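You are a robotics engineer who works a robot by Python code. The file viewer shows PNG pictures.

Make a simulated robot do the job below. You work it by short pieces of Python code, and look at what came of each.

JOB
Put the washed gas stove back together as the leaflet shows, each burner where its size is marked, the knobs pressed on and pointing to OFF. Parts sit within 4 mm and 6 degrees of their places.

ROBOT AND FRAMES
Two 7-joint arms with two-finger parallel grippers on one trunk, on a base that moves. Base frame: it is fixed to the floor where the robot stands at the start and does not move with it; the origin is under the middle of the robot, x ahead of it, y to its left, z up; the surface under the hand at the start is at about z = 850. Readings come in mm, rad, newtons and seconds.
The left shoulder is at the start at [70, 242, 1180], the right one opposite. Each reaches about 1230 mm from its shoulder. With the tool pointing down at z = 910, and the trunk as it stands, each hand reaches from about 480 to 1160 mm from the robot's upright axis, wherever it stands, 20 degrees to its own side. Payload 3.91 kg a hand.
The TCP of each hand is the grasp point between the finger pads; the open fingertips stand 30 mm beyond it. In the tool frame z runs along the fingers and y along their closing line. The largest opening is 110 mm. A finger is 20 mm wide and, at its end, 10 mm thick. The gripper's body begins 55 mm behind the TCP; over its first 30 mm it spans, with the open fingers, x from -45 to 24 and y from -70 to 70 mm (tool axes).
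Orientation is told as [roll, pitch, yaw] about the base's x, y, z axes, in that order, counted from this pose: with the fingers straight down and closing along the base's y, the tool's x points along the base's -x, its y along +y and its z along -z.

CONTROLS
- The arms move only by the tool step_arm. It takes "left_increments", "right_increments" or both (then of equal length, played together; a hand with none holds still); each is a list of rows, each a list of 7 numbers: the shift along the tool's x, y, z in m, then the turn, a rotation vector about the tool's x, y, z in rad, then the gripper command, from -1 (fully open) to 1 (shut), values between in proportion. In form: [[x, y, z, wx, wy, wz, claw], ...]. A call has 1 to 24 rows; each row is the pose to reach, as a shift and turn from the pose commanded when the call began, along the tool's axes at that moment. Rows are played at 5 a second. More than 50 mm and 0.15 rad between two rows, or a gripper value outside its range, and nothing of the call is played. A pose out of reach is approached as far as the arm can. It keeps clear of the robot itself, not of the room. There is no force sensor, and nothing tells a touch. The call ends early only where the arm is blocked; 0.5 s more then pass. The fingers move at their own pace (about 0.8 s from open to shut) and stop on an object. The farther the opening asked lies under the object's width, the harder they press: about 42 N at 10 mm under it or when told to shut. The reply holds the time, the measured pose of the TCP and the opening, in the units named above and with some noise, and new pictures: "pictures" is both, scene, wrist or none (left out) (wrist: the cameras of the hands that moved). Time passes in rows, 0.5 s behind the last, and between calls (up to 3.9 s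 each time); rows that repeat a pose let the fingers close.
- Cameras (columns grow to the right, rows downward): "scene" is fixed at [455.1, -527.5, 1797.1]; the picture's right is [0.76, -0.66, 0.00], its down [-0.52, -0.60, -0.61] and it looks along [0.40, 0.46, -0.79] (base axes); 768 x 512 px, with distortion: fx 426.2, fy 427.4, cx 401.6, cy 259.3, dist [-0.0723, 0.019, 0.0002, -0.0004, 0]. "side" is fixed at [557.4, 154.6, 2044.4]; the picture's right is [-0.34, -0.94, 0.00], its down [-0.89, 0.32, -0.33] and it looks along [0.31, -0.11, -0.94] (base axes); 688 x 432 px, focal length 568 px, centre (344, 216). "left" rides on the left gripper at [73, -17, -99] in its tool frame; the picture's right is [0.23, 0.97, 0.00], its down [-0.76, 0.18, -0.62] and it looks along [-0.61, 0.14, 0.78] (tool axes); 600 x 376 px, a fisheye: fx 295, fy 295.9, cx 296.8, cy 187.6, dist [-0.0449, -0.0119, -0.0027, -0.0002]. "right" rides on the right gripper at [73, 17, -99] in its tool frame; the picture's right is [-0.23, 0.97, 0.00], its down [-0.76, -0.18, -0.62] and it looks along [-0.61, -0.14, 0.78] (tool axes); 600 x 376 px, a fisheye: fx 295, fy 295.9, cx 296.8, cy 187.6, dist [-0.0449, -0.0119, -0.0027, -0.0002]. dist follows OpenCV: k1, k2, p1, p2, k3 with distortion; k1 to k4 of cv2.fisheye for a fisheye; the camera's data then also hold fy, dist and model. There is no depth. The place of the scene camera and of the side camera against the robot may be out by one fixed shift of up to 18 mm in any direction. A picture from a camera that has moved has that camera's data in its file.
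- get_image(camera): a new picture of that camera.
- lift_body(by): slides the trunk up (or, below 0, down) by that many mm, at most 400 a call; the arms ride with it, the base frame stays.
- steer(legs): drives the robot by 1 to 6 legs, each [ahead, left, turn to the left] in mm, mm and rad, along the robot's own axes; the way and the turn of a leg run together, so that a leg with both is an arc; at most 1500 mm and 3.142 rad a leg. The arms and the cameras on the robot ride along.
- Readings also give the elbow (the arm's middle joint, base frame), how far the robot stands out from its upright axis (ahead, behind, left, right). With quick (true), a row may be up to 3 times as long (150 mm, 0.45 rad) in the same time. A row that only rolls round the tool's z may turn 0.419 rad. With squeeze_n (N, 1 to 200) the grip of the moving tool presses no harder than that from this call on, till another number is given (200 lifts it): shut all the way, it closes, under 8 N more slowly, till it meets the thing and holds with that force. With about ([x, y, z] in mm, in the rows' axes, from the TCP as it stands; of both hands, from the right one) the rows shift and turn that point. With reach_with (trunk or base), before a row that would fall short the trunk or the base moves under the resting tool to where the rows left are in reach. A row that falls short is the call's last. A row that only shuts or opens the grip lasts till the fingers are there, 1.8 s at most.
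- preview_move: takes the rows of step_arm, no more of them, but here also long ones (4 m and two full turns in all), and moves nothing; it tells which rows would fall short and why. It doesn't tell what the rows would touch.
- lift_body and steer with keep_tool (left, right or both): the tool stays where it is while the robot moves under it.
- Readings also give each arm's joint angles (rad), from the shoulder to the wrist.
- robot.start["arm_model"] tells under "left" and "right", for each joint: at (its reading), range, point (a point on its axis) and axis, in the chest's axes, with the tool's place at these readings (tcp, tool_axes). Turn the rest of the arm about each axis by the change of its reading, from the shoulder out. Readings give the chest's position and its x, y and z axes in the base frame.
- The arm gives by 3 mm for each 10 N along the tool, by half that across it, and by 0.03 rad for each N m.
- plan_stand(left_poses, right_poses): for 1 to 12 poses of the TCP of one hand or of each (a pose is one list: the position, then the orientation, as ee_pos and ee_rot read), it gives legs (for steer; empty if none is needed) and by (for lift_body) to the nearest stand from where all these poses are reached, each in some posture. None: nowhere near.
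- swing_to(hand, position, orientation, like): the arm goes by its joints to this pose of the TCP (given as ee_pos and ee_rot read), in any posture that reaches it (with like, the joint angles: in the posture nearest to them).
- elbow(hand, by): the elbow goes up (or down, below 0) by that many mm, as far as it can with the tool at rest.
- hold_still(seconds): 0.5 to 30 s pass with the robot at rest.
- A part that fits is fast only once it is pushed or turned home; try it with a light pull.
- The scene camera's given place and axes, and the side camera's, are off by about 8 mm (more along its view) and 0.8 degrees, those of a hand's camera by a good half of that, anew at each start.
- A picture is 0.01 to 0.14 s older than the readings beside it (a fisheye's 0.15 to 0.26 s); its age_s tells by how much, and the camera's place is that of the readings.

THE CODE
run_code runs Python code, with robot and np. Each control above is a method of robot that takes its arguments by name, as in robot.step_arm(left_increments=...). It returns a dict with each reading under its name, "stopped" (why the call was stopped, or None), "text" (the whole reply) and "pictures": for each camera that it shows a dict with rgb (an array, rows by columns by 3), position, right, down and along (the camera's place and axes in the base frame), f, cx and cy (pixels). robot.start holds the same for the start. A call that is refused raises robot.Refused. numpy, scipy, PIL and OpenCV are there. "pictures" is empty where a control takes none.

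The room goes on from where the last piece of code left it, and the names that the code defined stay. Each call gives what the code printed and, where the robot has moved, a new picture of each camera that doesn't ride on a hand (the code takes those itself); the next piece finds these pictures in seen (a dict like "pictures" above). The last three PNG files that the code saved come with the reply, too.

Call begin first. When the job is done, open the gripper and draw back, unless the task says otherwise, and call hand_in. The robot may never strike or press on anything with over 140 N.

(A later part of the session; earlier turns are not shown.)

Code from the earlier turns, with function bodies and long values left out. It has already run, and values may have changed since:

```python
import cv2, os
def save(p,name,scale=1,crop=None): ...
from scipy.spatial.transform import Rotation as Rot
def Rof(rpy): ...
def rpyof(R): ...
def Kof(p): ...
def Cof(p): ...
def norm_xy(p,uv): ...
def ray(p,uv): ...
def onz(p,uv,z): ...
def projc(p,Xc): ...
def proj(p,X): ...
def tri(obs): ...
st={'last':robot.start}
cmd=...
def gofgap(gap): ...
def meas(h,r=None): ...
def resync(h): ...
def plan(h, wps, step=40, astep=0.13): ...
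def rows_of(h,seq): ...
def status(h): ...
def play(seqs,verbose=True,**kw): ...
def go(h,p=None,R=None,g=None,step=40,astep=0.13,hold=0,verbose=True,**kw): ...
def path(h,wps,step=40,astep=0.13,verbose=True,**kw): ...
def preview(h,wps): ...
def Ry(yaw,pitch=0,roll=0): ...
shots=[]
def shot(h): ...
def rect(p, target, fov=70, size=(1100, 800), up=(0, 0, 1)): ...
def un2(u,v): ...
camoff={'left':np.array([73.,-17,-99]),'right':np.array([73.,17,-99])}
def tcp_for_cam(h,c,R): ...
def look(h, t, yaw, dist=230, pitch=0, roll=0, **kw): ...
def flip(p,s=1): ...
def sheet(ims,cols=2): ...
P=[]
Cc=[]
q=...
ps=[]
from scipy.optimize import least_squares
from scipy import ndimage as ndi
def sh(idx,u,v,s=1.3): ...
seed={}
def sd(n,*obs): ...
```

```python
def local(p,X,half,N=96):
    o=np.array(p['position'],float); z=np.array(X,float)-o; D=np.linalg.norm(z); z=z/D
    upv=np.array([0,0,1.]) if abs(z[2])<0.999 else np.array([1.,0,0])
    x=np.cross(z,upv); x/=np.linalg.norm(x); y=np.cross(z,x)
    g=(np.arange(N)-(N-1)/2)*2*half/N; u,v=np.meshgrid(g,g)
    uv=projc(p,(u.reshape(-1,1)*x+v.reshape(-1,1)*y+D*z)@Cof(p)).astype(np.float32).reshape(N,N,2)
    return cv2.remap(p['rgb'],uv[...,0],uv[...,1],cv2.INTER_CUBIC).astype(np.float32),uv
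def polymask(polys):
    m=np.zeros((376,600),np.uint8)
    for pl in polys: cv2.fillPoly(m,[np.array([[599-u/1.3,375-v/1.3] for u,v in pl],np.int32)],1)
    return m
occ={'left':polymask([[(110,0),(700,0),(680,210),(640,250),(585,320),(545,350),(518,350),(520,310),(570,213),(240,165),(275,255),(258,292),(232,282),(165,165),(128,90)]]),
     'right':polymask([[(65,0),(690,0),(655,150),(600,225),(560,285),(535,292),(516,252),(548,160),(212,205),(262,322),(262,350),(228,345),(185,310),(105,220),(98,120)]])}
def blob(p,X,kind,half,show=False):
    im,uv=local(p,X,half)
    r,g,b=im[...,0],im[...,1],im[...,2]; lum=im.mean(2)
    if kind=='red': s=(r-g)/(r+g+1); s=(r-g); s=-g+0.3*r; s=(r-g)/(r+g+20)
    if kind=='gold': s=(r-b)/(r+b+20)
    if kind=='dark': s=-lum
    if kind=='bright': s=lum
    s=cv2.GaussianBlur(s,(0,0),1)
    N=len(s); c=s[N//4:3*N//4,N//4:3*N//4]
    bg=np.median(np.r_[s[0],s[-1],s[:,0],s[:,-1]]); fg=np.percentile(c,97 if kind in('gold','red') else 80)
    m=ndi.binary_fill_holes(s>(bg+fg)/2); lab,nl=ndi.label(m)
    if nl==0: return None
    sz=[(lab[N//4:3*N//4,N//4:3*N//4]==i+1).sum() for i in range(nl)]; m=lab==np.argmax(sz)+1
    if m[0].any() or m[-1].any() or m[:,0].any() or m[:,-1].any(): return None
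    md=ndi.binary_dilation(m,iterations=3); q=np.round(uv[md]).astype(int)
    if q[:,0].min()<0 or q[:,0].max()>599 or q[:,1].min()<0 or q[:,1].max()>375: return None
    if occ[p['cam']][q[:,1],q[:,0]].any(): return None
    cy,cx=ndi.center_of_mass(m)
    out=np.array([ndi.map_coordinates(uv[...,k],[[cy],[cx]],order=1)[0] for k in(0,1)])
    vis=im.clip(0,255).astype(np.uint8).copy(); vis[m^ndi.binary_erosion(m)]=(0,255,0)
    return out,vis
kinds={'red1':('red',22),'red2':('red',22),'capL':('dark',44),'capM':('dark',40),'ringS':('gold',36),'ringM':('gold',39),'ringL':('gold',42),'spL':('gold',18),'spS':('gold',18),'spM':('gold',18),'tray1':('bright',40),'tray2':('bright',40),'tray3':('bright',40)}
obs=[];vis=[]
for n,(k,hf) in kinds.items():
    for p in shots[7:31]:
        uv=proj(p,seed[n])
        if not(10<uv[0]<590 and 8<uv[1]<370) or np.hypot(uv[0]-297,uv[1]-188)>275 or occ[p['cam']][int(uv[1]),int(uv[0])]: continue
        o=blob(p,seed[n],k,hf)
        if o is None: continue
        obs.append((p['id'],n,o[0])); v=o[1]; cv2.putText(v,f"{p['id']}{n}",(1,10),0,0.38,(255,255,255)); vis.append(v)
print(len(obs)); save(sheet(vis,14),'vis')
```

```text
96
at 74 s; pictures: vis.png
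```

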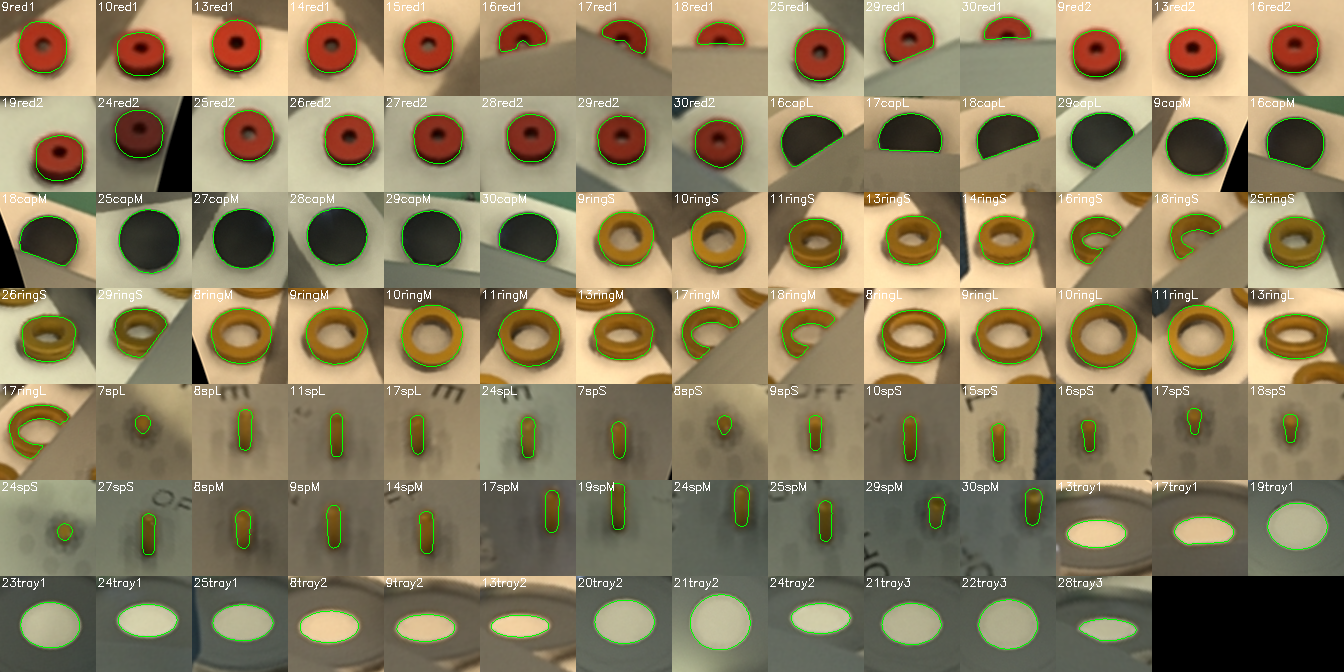

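```python
badset={(16,'red1'),(17,'red1'),(18,'red1'),(29,'red1'),(30,'red1'),(16,'capL'),(17,'capL'),(18,'capL'),(29,'capL'),(16,'capM'),(18,'capM'),(29,'capM'),(30,'capM'),(16,'ringS'),(18,'ringS'),(29,'ringS'),(17,'ringM'),(18,'ringM'),(17,'ringL'),(17,'tray1'),(28,'tray3'),(19,'spM'),(24,'red2'),(13,'tray2'),(13,'tray1'),(8,'tray2'),(9,'tray2')}
obs=[o for o in obs if (o[0],o[1]) not in badset]
nomR={}
for h in('left','right'):
    Ms=[p['tcp'][1].T@Cof(p) for p in shots if p['cam']==h]; ts=[p['tcp'][1].T@(np.array(p['position'])-p['tcp'][0]) for p in shots if p['cam']==h]
    nomR[h]=Rot.from_matrix(np.array(Ms)).mean().as_matrix(); camoff[h]=np.mean(ts,0); print(h,camoff[h],np.std(ts,0))
for p in shots: p['raw']={k:np.array(p[k],float) for k in('position','right','down','along')}
mount={h:np.zeros(6) for h in('left','right')}
def posed(p,m=None,d=np.zeros(6)):
    h=p['cam']; m=mount[h] if m is None else m
    t,R=p['tcp']; R=Rot.from_rotvec(d[3:]).as_matrix()@R; t=t+d[:3]
    C=R@Rot.from_rotvec(m[3:]).as_matrix()@nomR[h]
    q=dict(p); q['position']=t+R@(camoff[h]+m[:3]); q['right'],q['down'],q['along']=C.T
    return q
def BA(obs,sp=0.6,sr=0.0015,sig=0.4,extra=None):
    names=sorted({o[1] for o in obs}); ids=sorted({o[0] for o in obs})
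    byid={i:[o for o in obs if o[0]==i] for i in ids}
    x0=np.r_[mount['left'],mount['right'],np.concatenate([seed[n] for n in names]),np.zeros(6*len(ids))]
    def unpack(x):
        m={'left':x[:6],'right':x[6:12]}; P=dict(zip(names,x[12:12+3*len(names)].reshape(-1,3))); D=dict(zip(ids,x[12+3*len(names):].reshape(-1,6)))
        return m,P,D
    def f(x):
        m,P,D=unpack(x); r=[]
        for i in ids:
            q=posed(shots[i],m[shots[i]['cam']],D[i])
            r.append(((proj(q,np.array([P[o[1]] for o in byid[i]]))-np.array([o[2] for o in byid[i]]))/sig).ravel())
        for i in ids: r.append(D[i]/np.array([sp]*3+[sr]*3))
        for h in m: r.append(m[h]/np.array([3,3,3,.008,.008,.008]))
        if extra: r.append(extra(m,P))
        return np.concatenate(r)
    s=least_squares(f,x0,loss='soft_l1',f_scale=2,x_scale='jac')
    m,P,D=unpack(s.x); res=s.fun[:2*len(obs)]*sig
    cov=np.linalg.inv(s.jac.T@s.jac); sdv=np.sqrt(np.diag(cov))
    print('rms px',res.std(),'max',np.abs(res).max())
    for k,h in enumerate(m): print(h,m[h][:3],np.degrees(m[h][3:]),'sd',sdv[6*k:6*k+3],np.degrees(sdv[6*k+3:6*k+6]))
    Dv=np.array(list(D.values())); print('pose dev rms',Dv[:,:3].std(0),np.degrees(Dv[:,3:].std(0)))
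    return m,P,D
m,P,D=BA(obs)
for n in P: print(n,P[n])
for i in D: print(i,shots[i]['cam'],D[i][:3],np.degrees(D[i][3:]),' meas-cmd',shots[i]['tcp'][0]-shots[i]['cmd'][0])
```

```text
left [  73.18  -16.75 -100.25] [0.7  0.81 0.83]
right [ 73.91  16.72 -98.87] [0.74 1.19 0.88]
rms px 0.20527418598944777 max 0.721704823960323
left [ 3.44 -3.93 -2.07] [-0.15 -0.06 -0.13] sd [0.7  0.52 2.33] [0.09 0.16 0.08]
right [-0.02  1.75  2.14] [-0.08  0.01 -0.27] sd [0.78 0.63 2.33] [0.11 0.17 0.09]
pose dev rms [0.48 0.51 0.28] [0.03 0.03 0.03]
capM [670.5 -34.2 851.7]
red1 [704.13  43.15 853.24]
red2 [ 659.   -105.56  852.85]
ringL [760.81 372.15 853.73]
ringM [748.29 297.15 853.89]
ringS [734.18 220.49 854.13]
spL [836.42 267.23 942.02]
spM [ 759.5  -105.11  942.33]
spS [797.92  81.   943.06]
tray1 [ 726.84 -339.42  848.14]
tray2 [ 893.56 -371.19  849.47]
tray3 [1061.81 -402.57  847.6 ]
7 left [-0.21 -0.51 -0.45] [-0.01  0.    0.06]  meas-cmd [-2.   -0.42  2.26]
8 left [-0.25 -0.18 -0.02] [ 0.06 -0.   -0.06]  meas-cmd [-2.4  -3.12  0.86]
9 left [-0.09  0.84  0.05] [0.02 0.   0.  ]  meas-cmd [-2.25 -2.6   1.73]
10 left [-0.04 -0.21  0.08] [-0.07  0.01  0.04]  meas-cmd [-2.65 -1.    1.63]
11 left [ 0.09  0.68 -0.19] [0.02 0.02 0.05]  meas-cmd [-1.35 -1.2   1.63]
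13 left [-0.16 -1.6   0.12] [-0.04  0.01 -0.06]  meas-cmd [-2.65  0.97  1.49]
14 left [0.71 0.18 0.08] [ 0.02 -0.04 -0.04]  meas-cmd [-2.46 -0.47  1.47]
15 left [-0.95  0.23  0.51] [-0.01  0.02  0.03]  meas-cmd [-1.24  0.43  0.57]
16 left [-1.11  0.03 -0.25] [ 0.02  0.04 -0.05]  meas-cmd [-0.75 -0.64  2.45]
17 left [0.34 0.2  0.47] [-0.02 -0.01  0.02]  meas-cmd [-2.55 -0.81 -0.07]
18 left [ 0.47 -0.58 -0.3 ] [-0.03 -0.03  0.01]  meas-cmd [-2.32  1.    2.03]
19 right [-0.05 -0.25 -0.13] [-0.03  0.    0.01]  meas-cmd [-1.68 -1.28  0.86]
20 right [-0.38  0.09 -0.33] [0.01 0.04 0.01]  meas-cmd [-0.88 -0.69  2.23]
21 right [ 0.19 -0.04  0.09] [-0.   -0.02 -0.  ]  meas-cmd [-0.78  0.23 -0.18]
22 right [-0.02  0.08 -0.03] [0.01 0.   0.  ]  meas-cmd [-0.68  0.03  1.82]
23 right [ 0.02  0.03 -0.02] [ 0. -0.  0.]  meas-cmd [-1.68 -1.18 -0.24]
24 right [-0.4   0.27 -0.03] [-0.01 -0.    0.04]  meas-cmd [-0.78 -1.28  0.76]
25 right [ 0.23 -0.08  0.19] [ 0.02 -0.02 -0.01]  meas-cmd [-1.68 -0.12  1.55]
26 right [ 0.71 -0.21  0.25] [-0.   -0.03 -0.03]  meas-cmd [-2.27  0.03  2.09]
27 right [ 0.73  0.7  -0.12] [ 0.08 -0.04 -0.04]  meas-cmd [-2.36 -2.52  1.47]
28 right [-0.37 -0.23  0.25] [-0.02  0.02 -0.  ]  meas-cmd [-1.42 -1.74  1.07]
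29 right [ 0.74  0.71 -0.64] [ 0.03 -0.06  0.02]  meas-cmd [-2.59 -0.29  2.14]
30 right [-0.31 -0.51  0.38] [-0.05  0.06  0.03]  meas-cmd [-1.   -1.79  1.83]
at 74 s; pictures: none, as the robot has not moved
```

```python
mount.update(m); seed.update(P)
for h,s in(('left',-17),('right',17)):
    mount[h][:3]+=camoff[h]-np.array([73,s,-99.]); camoff[h]=np.array([73,s,-99.])
for p in shots:
    p['m']=p['tcp']; Rr=Cof(p['raw'])@nomR[p['cam']].T
    p['pic']=(p['raw']['position']-Rr@camoff[p['cam']],Rr)
rowsd=[]
for i in D:
    p=shots[i]; e=lambda a:np.degrees(Rot.from_matrix(a@p['cmd'][1].T).as_rotvec())
    print(i,'meas-cmd',p['m'][0]-p['cmd'][0],e(p['m'][1]),'pic-cmd',p['pic'][0]-p['cmd'][0],e(p['pic'][1]))
for src in('m','cmd','pic'):
    for p in shots: p['tcp']=p[src]
    print('---',src); m2,P2,D2=BA(obs,sp=1.5,sr=0.002)
    print({n:P2[n] for n in('red1','red2','spS','ringL','tray1')})
```

```text
7 meas-cmd [-2.   -0.42  2.26] [-0.11  0.02 -0.2 ] pic-cmd [-1.78 -0.04  2.85] [-0.04  0.01 -0.23]
8 meas-cmd [-2.4  -3.12  0.86] [-0.11  0.02 -0.2 ] pic-cmd [-1.72 -2.63  2.71] [-0.06  0.03 -0.19]
9 meas-cmd [-2.25 -2.6   1.73] [-0.11  0.02 -0.2 ] pic-cmd [-2.24 -1.52  3.11] [-0.01  0.02 -0.19]
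10 meas-cmd [-2.65 -1.    1.63] [-0.11  0.02 -0.2 ] pic-cmd [-2.95 -1.24  3.2 ] [-0.13  0.02 -0.28]
11 meas-cmd [-1.35 -1.2   1.63] [-0.22  0.05 -0.2 ] pic-cmd [-2.75 -0.27  1.8 ] [-0.22  0.03 -0.19]
13 meas-cmd [-2.65  0.97  1.49] [-0.11  0.02 -0.2 ] pic-cmd [-2.83  0.08  2.65] [-0.09 -0.05 -0.14]
14 meas-cmd [-2.46 -0.47  1.47] [0.04 0.24 0.01] pic-cmd [-1.96 -0.4   3.39] [0.04 0.14 0.01]
15 meas-cmd [-1.24  0.43  0.57] [ 0.39 -0.07 -0.02] pic-cmd [-1.88  0.21  0.99] [ 0.25 -0.14  0.09]
16 meas-cmd [-0.75 -0.64  2.45] [ 0.19 -0.08 -0.21] pic-cmd [-1.78 -0.06  2.33] [ 0.14  0.06 -0.3 ]
17 meas-cmd [-2.55 -0.81 -0.07] [ 0.15  0.21 -0.12] pic-cmd [-1.23  0.86  2.76] [0.08 0.25 0.01]
18 meas-cmd [-2.32  1.    2.03] [-0.11  0.17 -0.16] pic-cmd [-1.32 -0.47  3.57] [-0.13  0.03 -0.2 ]
19 meas-cmd [-1.68 -1.28  0.86] [-0.28  0.06  0.2 ] pic-cmd [-1.25 -2.57  0.85] [-0.27  0.05  0.24]
20 meas-cmd [-0.88 -0.69  2.23] [-0.28  0.06  0.2 ] pic-cmd [-2.42  0.09  0.56] [-0.23  0.09  0.24]
21 meas-cmd [-0.78  0.23 -0.18] [-0.39  0.08  0.2 ] pic-cmd [-1.74  0.7   0.87] [-0.36  0.04  0.25]
22 meas-cmd [-0.68  0.03  1.82] [-0.39  0.08  0.2 ] pic-cmd [-1.47 -1.17  0.07] [-0.3   0.1   0.19]
23 meas-cmd [-1.68 -1.18 -0.24] [-0.39  0.08  0.2 ] pic-cmd [-2.64  1.46  0.55] [-0.36  0.09  0.22]
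24 meas-cmd [-0.78 -1.28  0.76] [-0.19 -0.08  0.2 ] pic-cmd [-2.22 -2.84  1.07] [-0.22  0.01  0.2 ]
25 meas-cmd [-1.68 -0.12  1.55] [-0.19 -0.08  0.2 ] pic-cmd [-2.77  0.34  2.49] [-0.2  -0.02  0.18]
26 meas-cmd [-2.27  0.03  2.09] [-0.19 -0.08  0.2 ] pic-cmd [-3.33 -0.68  1.94] [-0.18 -0.04  0.19]
27 meas-cmd [-2.36 -2.52  1.47] [0.13 0.01 0.13] pic-cmd [-2.26  0.18  1.23] [ 0.13 -0.06  0.01]
28 meas-cmd [-1.42 -1.74  1.07] [-0.04  0.07  0.09] pic-cmd [-3.01 -1.73  0.42] [-0.19  0.21  0.08]
29 meas-cmd [-2.59 -0.29  2.14] [-0.23  0.06  0.23] pic-cmd [-1.75  0.56  2.41] [-0.14  0.09  0.27]
30 meas-cmd [-1.   -1.79  1.83] [ 0.11 -0.02  0.25] pic-cmd [-1.96 -0.99  1.43] [0.09 0.   0.22]
--- m
rms px 0.15613498271046475 max 0.6453593172853402
left [ 3.69 -3.62 -2.77] [-0.15 -0.12 -0.11] sd [0.97 0.77 2.49] [0.1  0.19 0.13]
right [0.5  1.23 2.74] [-0.14  0.1  -0.27] sd [0.99 0.89 2.49] [0.13 0.19 0.13]
pose dev rms [0.63 0.64 0.54] [0.03 0.02 0.04]
{'red1': array([704.2 ,  43.17, 853.22]), 'red2': array([ 659.18, -105.38,  852.42]), 'spS': array([797.99,  81.  , 942.8 ]), 'ringL': array([761.09, 372.25, 853.33]), 'tray1': array([ 726.95, -339.42,  847.14])}
--- cmd
rms px 0.16095332907233093 max 0.6646247001573897
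left [ 3.37 -3.59 -2.95] [-0.04 -0.17  0.03] sd [0.97 0.77 2.54] [0.1  0.19 0.13]
right [-0.59  1.45  2.95] [-0.05  0.1  -0.47] sd [0.99 0.89 2.54] [0.13 0.19 0.14]
pose dev rms [0.51 0.67 0.47] [0.03 0.02 0.05]
{'red1': array([706.8 ,  43.76, 852.24]), 'red2': array([ 661.91, -104.33,  851.81]), 'spS': array([800.34,  81.78, 941.74]), 'ringL': array([763.52, 372.66, 852.21]), 'tray1': array([ 729.48, -337.82,  845.89])}
--- pic
rms px 0.15483599056129824 max 0.6899108365134055
left [ 3.58 -3.44 -2.25] [-0.12 -0.13 -0.15] sd [0.96 0.77 2.38] [0.1  0.19 0.13]
right [-0.3   1.58  2.19] [-0.17  0.08 -0.33] sd [0.99 0.91 2.38] [0.13 0.19 0.14]
pose dev rms [0.56 0.73 0.57] [0.03 0.02 0.04]
{'red1': array([704.32,  43.33, 853.39]), 'red2': array([ 659.21, -105.22,  853.04]), 'spS': array([798.04,  81.29, 943.21]), 'ringL': array([760.87, 372.83, 853.87]), 'tray1': array([ 727.2 , -338.95,  847.89])}
at 74 s; pictures: none, as the robot has not moved
```

```python
off={}
for h in('left','right'):
    ss=[p for p in shots[7:] if p['cam']==h]
    off[h]=np.mean([(p['m'][0]+p['pic'][0])/2-p['cmd'][0] for p in ss],0); print(h,off[h])
    cmd[h]['p']=cmd[h]['p']+off[h]
    for p in shots:
        if p['cam']==h: p['cmd']=(p['cmd'][0]+off[h],p['cmd'][1])
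def fuse(p,usecmd=True):
    L_=[p['m'],p['pic']]+([p['cmd']] if usecmd else [])
    p['tcp']=(np.mean([a[0] for a in L_],0),Rot.from_matrix(np.array([a[1] for a in L_])).mean().as_matrix())
    q=posed(p)
    for k in('position','right','down','along'): p[k]=q[k]
def shot(h,usecmd=True):
    r=robot.get_image(camera=h); p=r['pictures'][h]; p['cam']=h; p['id']=len(shots)
    if h in cmd:
        p['raw']={k:np.array(p[k],float) for k in('position','right','down','along')}
        p['m']=meas(h); p['cmd']=(cmd[h]['p'].copy(),cmd[h]['R'].copy()); p['gap']=st['last'][h+'_finger_gap']
        Rr=Cof(p['raw'])@nomR[h].T; p['pic']=(p['raw']['position']-Rr@camoff[h],Rr)
        fuse(p,usecmd)
    shots.append(p); return p
for p in shots: fuse(p)
m,P,D=BA(obs,sp=0.5,sr=0.001); mount.update(m); seed.update(P)
for p in shots: fuse(p)
go('right',[760,-150,1080],Ry(-12),verbose=False)
ps=[]
ps.append(look('right',[727,-339,850],-12,230,pitch=-35))
ps.append(look('right',[680,-70,855],-12,250,pitch=-30))
ps.append(look('right',[760,-105,940],-12,210,pitch=-35))
ps.append(look('right',[900,-135,940],-12,210,pitch=-40))
go('right',[800,-150,1080],Ry(-12),verbose=False)
ps.append(look('right',[700,-70,855],-12,330,pitch=22))
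ps.append(look('right',[700,-20,855],-12,280,roll=30))
save(sheet([flip(p,1.3) for p in ps]),'sheet')
```

```text
left [-2.04 -0.61  2.18]
right [-1.86 -0.72  1.22]
rms px 0.2159661756244449 max 0.9135280256309954
left [ 3.5  -3.63 -2.46] [-0.09 -0.09 -0.11] sd [0.64 0.48 2.4 ] [0.08 0.15 0.07]
right [-0.12  1.61  2.53] [-0.06  0.08 -0.4 ] sd [0.72 0.58 2.4 ] [0.1  0.16 0.07]
pose dev rms [0.33 0.36 0.2 ] [0.01 0.01 0.02]
31 right [ 655.1 -326.3  938.6] err [ 1.26  0.41 -0.02] elbow [288.5, -738.7, 1114.3] q [1.337, 1.215, -1.457, 2.335, -2.309, 1.41, -1.763]
32 right [600.3 -56.  963. ] err [ 0.59 -1.04  0.74] elbow [520.8, -535.2, 1106.3] q [1.431, 0.641, -1.51, 2.34, -2.182, 1.792, -1.312]
33 right [ 703.3  -96.5 1019. ] err [0.49 0.83 1.5 ] elbow [501.7, -569.9, 1140.4] q [1.508, 0.716, -1.471, 2.196, -2.197, 1.693, -1.52]
34 right [ 836.1 -125.  1012.3] err [-0.32  0.97  0.11] elbow [506.7, -560.7, 1141.5] q [1.508, 0.696, -1.494, 1.937, -2.302, 1.527, -1.698]
35 right [ 735.4  -72.  1066.5] err [0.17 2.61 1.27] elbow [537.7, -516.7, 1180.0] q [1.597, 0.597, -1.443, 1.698, -1.161, 1.789, -1.765]
36 right [654.8 -92.4 994.4] err [-1.08  1.01 -0.5 ] elbow [429.2, -645.5, 1106.8] q [1.398, 0.904, -1.365, 2.155, -1.56, 1.164, -1.71]
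at 91 s; pictures: scene, side, sheet.png
```

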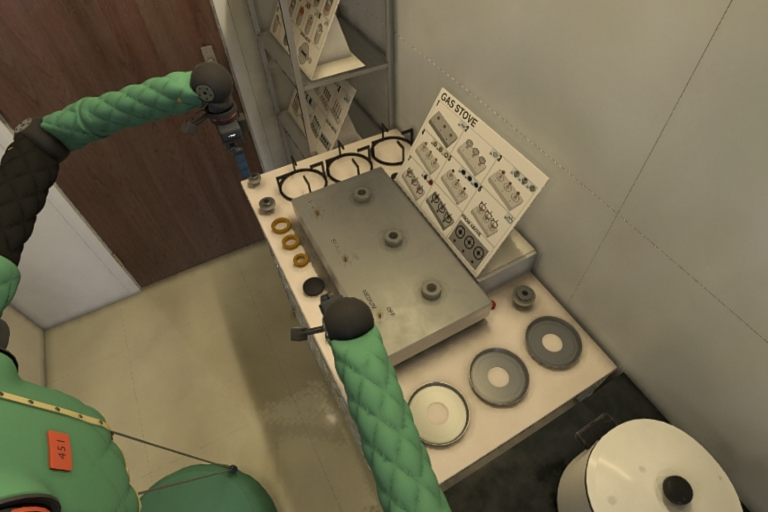

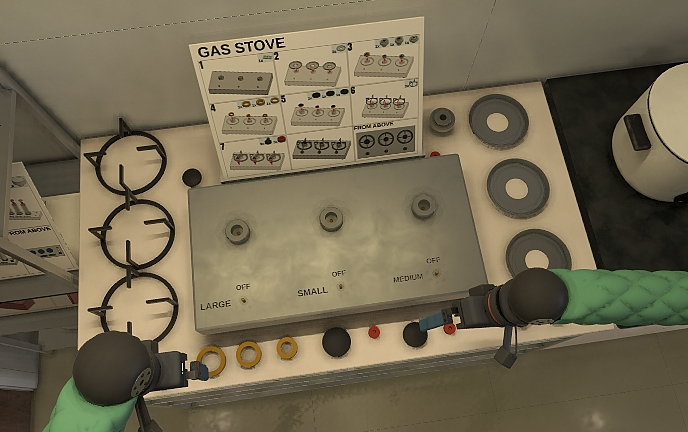

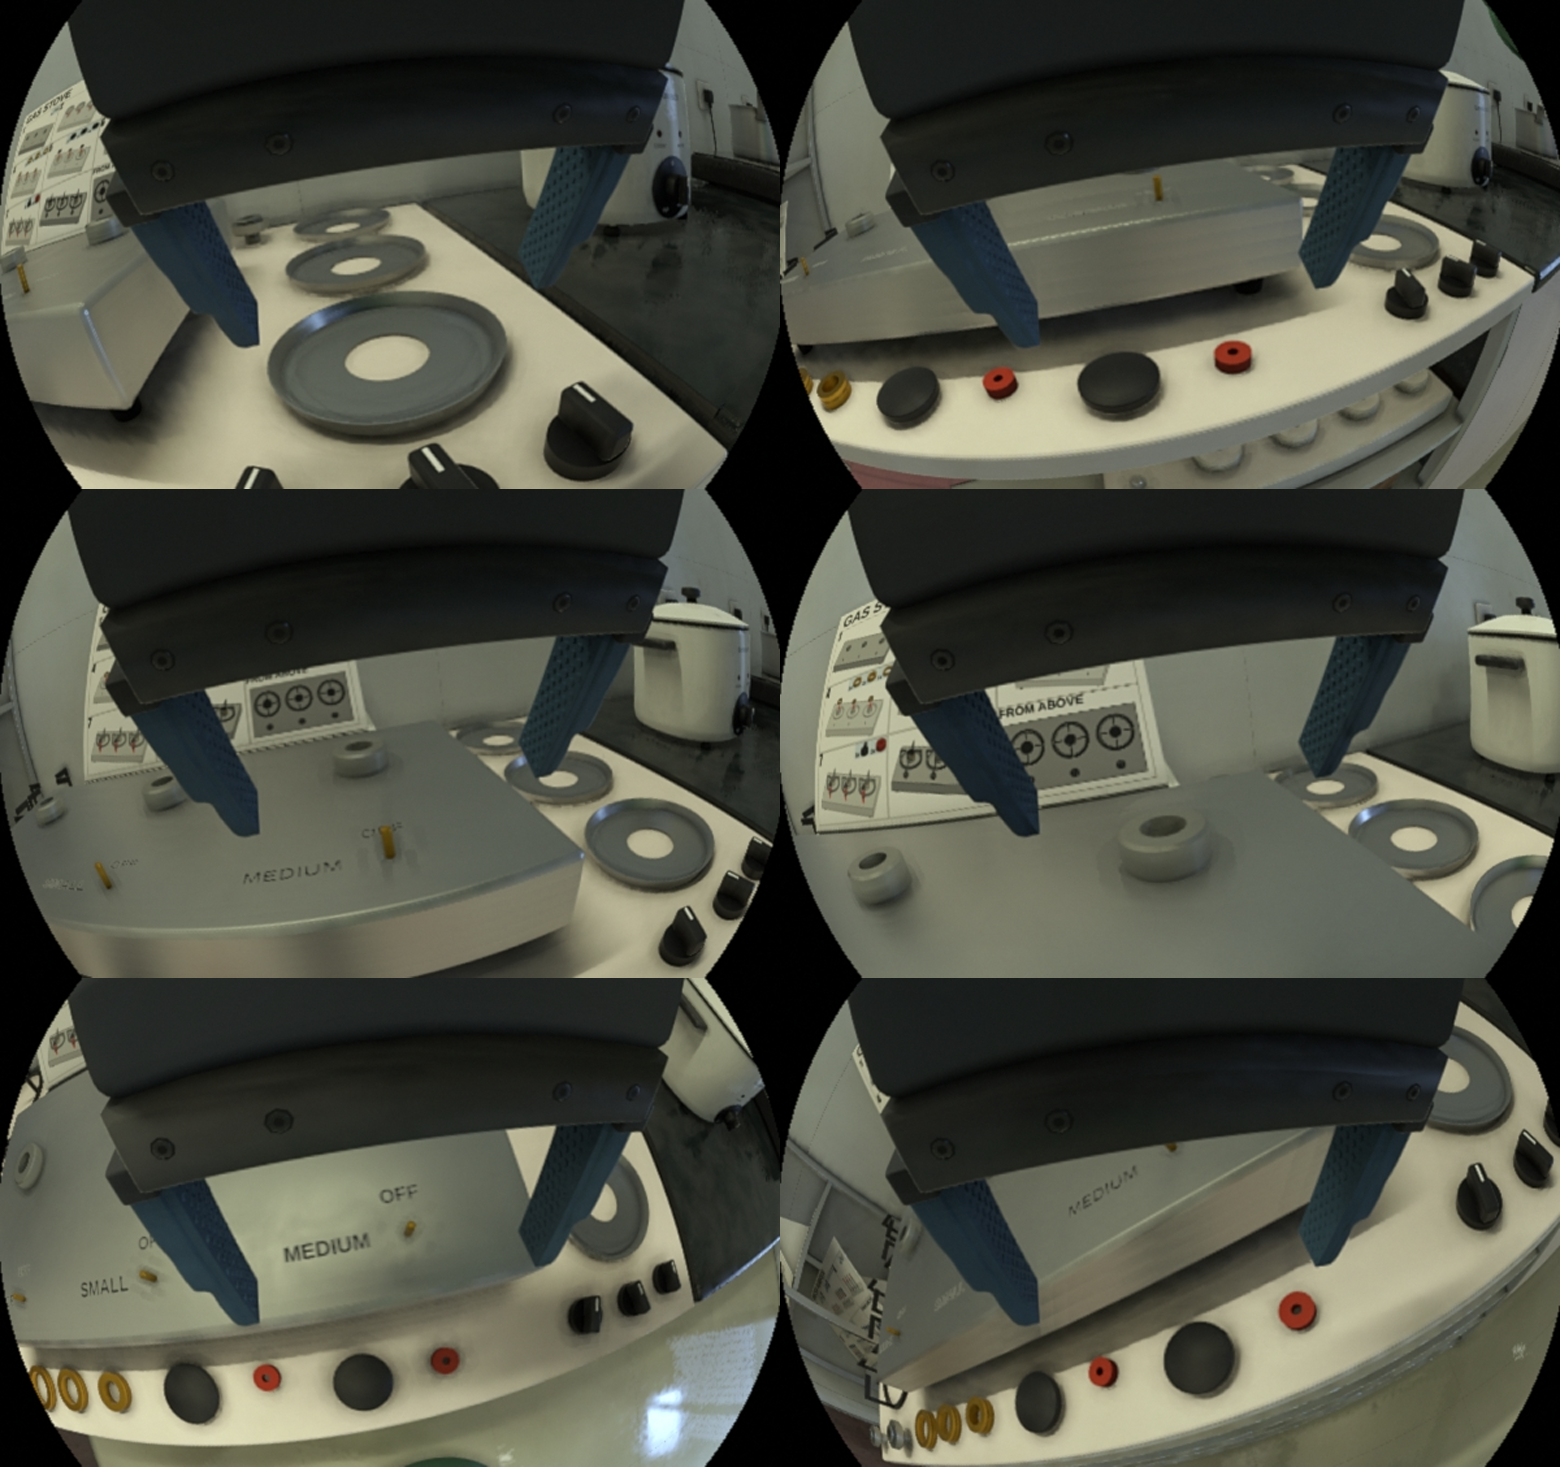

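```python
go('right',[700,-330,1080],Ry(-12),verbose=False)
ps=[]
ps.append(look('left',[748,297,855],-12,240,pitch=-35))
ps.append(look('left',[775,466,870],-12,200,pitch=-42))
ps.append(look('left',[804,580,870],-12,220,pitch=-42))
ps.append(look('left',[712,122,855],-12,230,pitch=-35))
ps.append(look('left',[798,100,940],-12,230,pitch=-35))
go('left',[760,200,1090],Ry(-12),verbose=False)
ps.append(look('left',[740,200,855],-12,330,pitch=22))
save(sheet([flip(p,1.3) for p in ps]),'sheet')
go('left',[720,400,1130],Ry(-12),verbose=False)
vis=[]
for n,(k,hf) in kinds.items():
    for p in shots[31:]:
        uv=proj(p,seed[n])
        if not(10<uv[0]<590 and 8<uv[1]<370) or np.hypot(uv[0]-297,uv[1]-188)>275 or occ[p['cam']][int(uv[1]),int(uv[0])]: continue
        o=blob(p,seed[n],k,hf)
        if o is None: continue
        obs.append((p['id'],n,o[0])); v=o[1]; cv2.putText(v,f"{p['id']}{n}",(1,10),0,0.38,(255,255,255)); vis.append(v)
print(len(obs)); save(sheet(vis,14),'vis')
```

```text
37 left [667.7 317.1 947. ] err [-0.23  0.44 -2.18] elbow [263.4, 749.6, 1116.2] q [1.286, 1.262, -1.381, 2.295, -2.168, 1.162, -2.222]
38 left [719.5 482.  934.1] err [-0.16 -0.86 -1.31] elbow [167.1, 775.3, 1136.0] q [1.244, 1.45, -1.391, 2.087, -2.068, 0.812, -2.538]
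39 left [730.7 598.1 943.3] err [-0.28 -1.29 -1.12] elbow [128.1, 779.2, 1154.0] q [1.223, 1.529, -1.356, 1.923, -1.813, 0.728, -2.868]
40 left [641.7 142.  943.3] err [ 1.53  1.47 -0.32] elbow [415.8, 651.0, 1079.1] q [1.293, 0.922, -1.421, 2.36, -2.327, 1.424, -1.906]
41 left [ 726.1  120.1 1026.8] err [-0.07  1.57 -1.82] elbow [459.9, 611.9, 1114.4] q [1.41, 0.826, -1.344, 2.18, -2.161, 1.452, -2.018]
42 left [ 774.9  190.4 1064.4] err [ 0.84  0.52 -0.83] elbow [509.3, 554.2, 1211.9] q [1.691, 0.688, -1.578, 1.627, -1.216, 1.909, -2.356]
115
at 111 s; pictures: scene, side, sheet.png, vis.png
```

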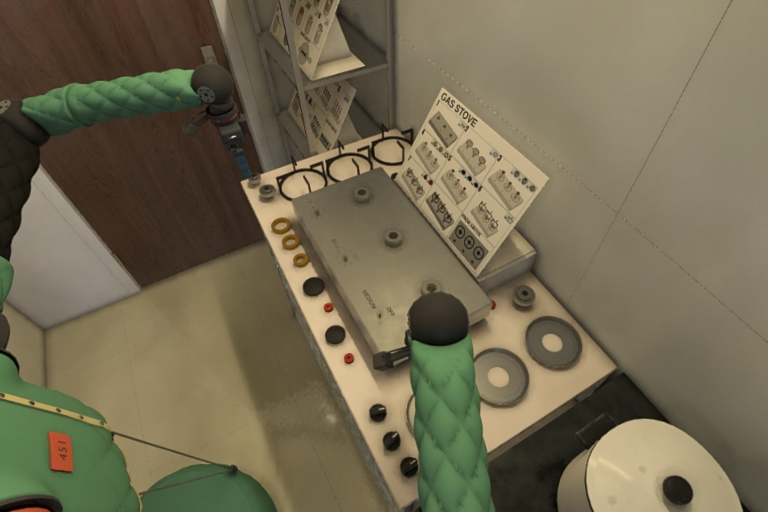

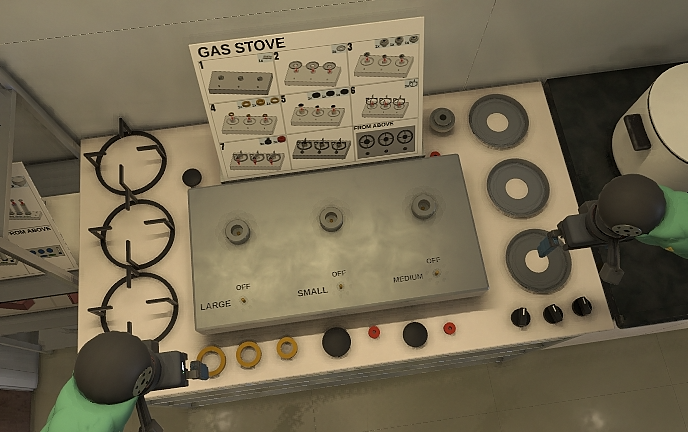

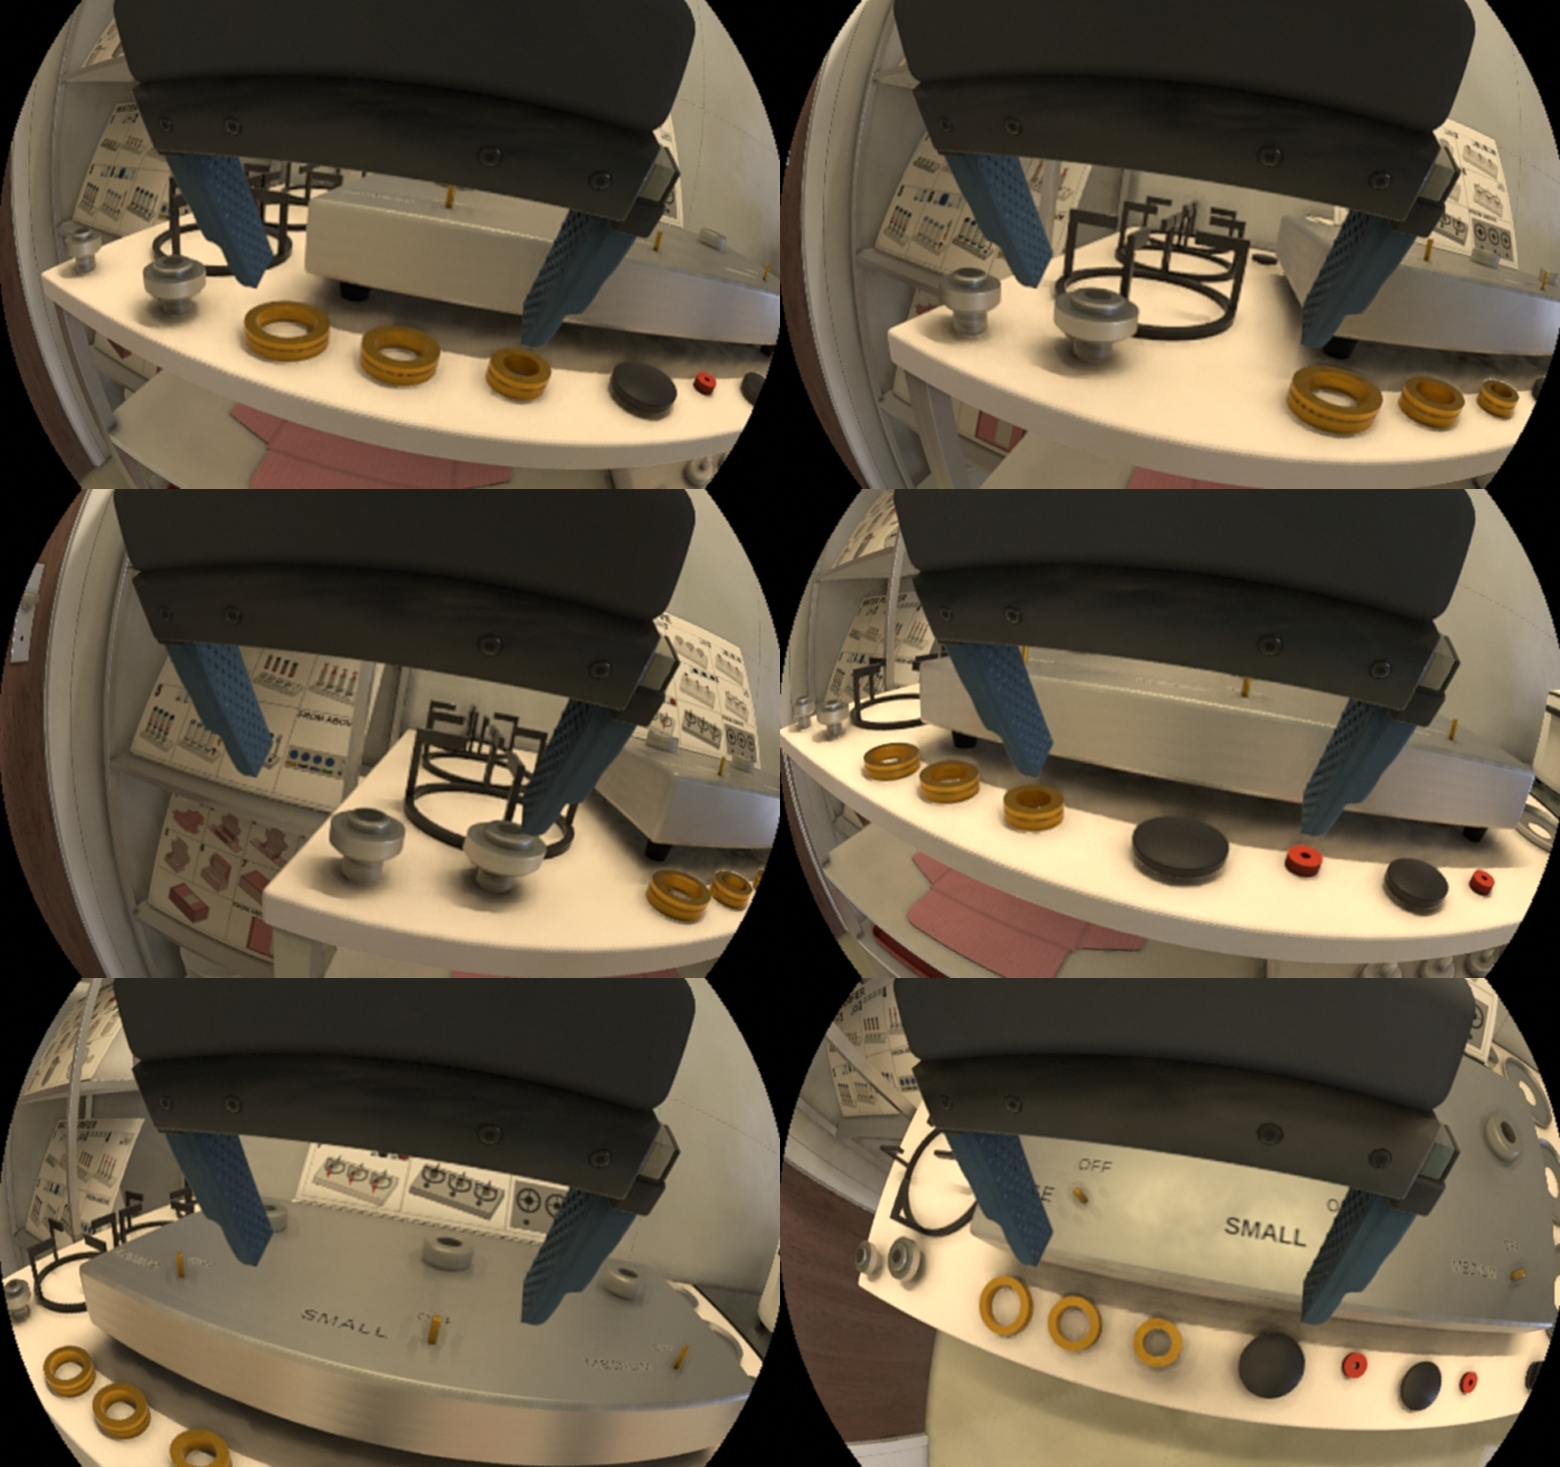

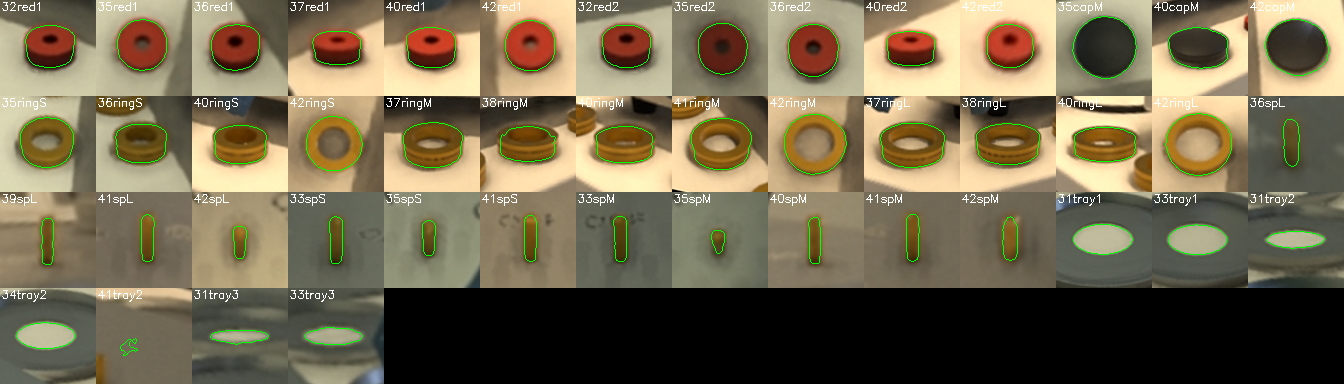

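```python
vis=[]
for i in (10,11,37,38,39,40,41,42):
    p=shots[i]; im=p['rgb'].copy()
    for n in('bodyM','bodyS'):
        u=proj(p,seed[n]); cv2.drawMarker(im,(int(round(u[0])),int(round(u[1]))),(0,255,0),cv2.MARKER_CROSS,8)
    im=im[::-1,::-1].copy()[120:376,0:420]; cv2.putText(im,str(i),(5,20),0,0.7,(255,255,0)); vis.append(cv2.resize(im,None,fx=1.6,fy=1.6))
save(sheet(vis,2),'vis')
print(tri([sh(38,1096,295),sh(39,507,828),sh(42,900,1253)]))
print(tri([sh(38,970,274),sh(39,367,816),sh(42,864,1256)]))
print(tri([sh(37,173,262),sh(38,1096,295)]))
```

```text
(array([804.44, 513.76, 883.92]), [array([-0.8, -2. ]), array([-1. , -1.3]), array([1.5, 1.1])])
(array([799.36, 596.07, 883.29]), [array([ 0.9, -2.9]), array([-3.6, -2.7]), array([2. , 1.6])])
(array([862.29, 520.07, 854.55]), [array([0.5, 7.9]), array([ -0.6, -10.4])])
at 111 s; pictures: vis.png
```

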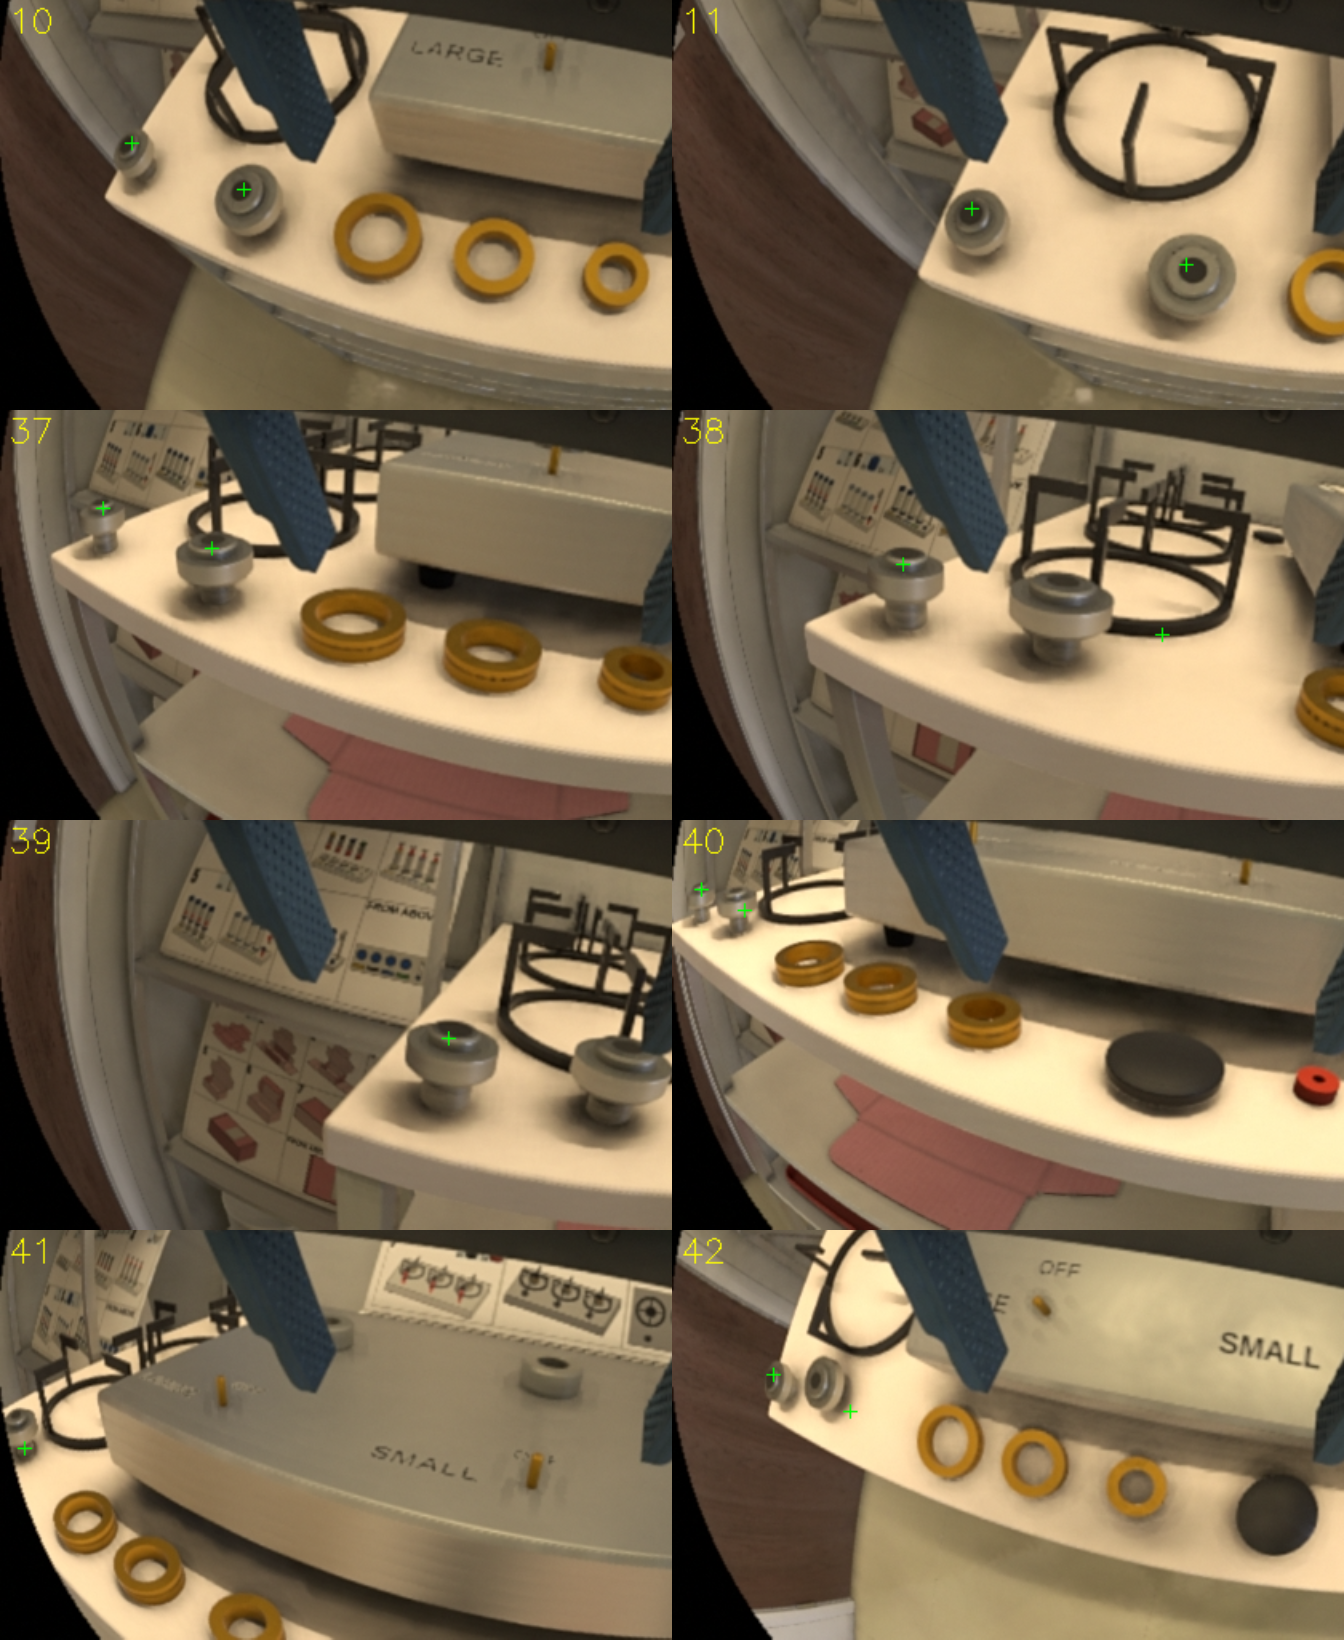

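```python
badset|={(41,'tray2'),(31,'tray3'),(33,'tray3'),(31,'tray2'),(38,'ringM'),(42,'spM'),(40,'capM'),(42,'capM'),(37,'red1'),(40,'red2'),(40,'ringL'),(40,'ringM'),(40,'ringS')}
obs=[o for o in obs if (o[0],o[1]) not in badset]
m,P,D=BA(obs,sp=0.5,sr=0.001); mount.update(m); seed.update(P)
for p in shots: fuse(p)
for n in P: print(n,P[n])
def zoom(p,X,half,N=420,grid=False):
    im,uv=local(p,X,half,N); im=im.clip(0,255)
    lo,hi=np.percentile(im,0.5),np.percentile(im,99.5); im=((im-lo)/(hi-lo)).clip(0,1)**0.8*255
    im=im.astype(np.uint8)[:, :, :].copy()
    cv2.putText(im,f"{p['id']} +-{half}",(3,14),0,0.5,(0,255,0))
    return im
save(sheet([zoom(shots[34],[897,-133,945],36),zoom(shots[18],[938,53,945],36),zoom(shots[31],[727,-339,852],80),
 zoom(shots[39],[799,596,868],36),zoom(shots[38],[804,514,868],36),zoom(shots[40],[712,122,853],40),
 zoom(shots[37],[748,297,853],36),zoom(shots[33],[759,-105,942],20),zoom(shots[31],onz(*sh(31,590,425),865),36)],3),'vis')
```

```text
rms px 0.21178831495898595 max 1.0634013931850461
left [ 3.6  -3.41 -3.67] [-0.07 -0.13 -0.14] sd [0.54 0.38 0.54] [0.06 0.12 0.05]
right [-0.12  1.44  1.35] [-0.06  0.04 -0.41] sd [0.53 0.44 0.53] [0.07 0.11 0.06]
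pose dev rms [0.36 0.4  0.24] [0.01 0.01 0.02]
capM [670.75 -34.13 853.35]
red1 [704.28  43.15 854.4 ]
red2 [ 659.31 -105.47  854.21]
ringL [760.65 372.39 854.26]
ringM [748.21 297.36 854.59]
ringS [734.12 220.67 855.04]
spL [836.4  267.46 943.29]
spM [ 759.86 -104.9   943.78]
spS [797.98  81.16 943.84]
tray1 [ 727.67 -338.61  849.34]
tray2 [ 894.47 -370.84  849.55]
tray3 [1060.53 -401.53  851.09]
at 111 s; pictures: vis.png
```

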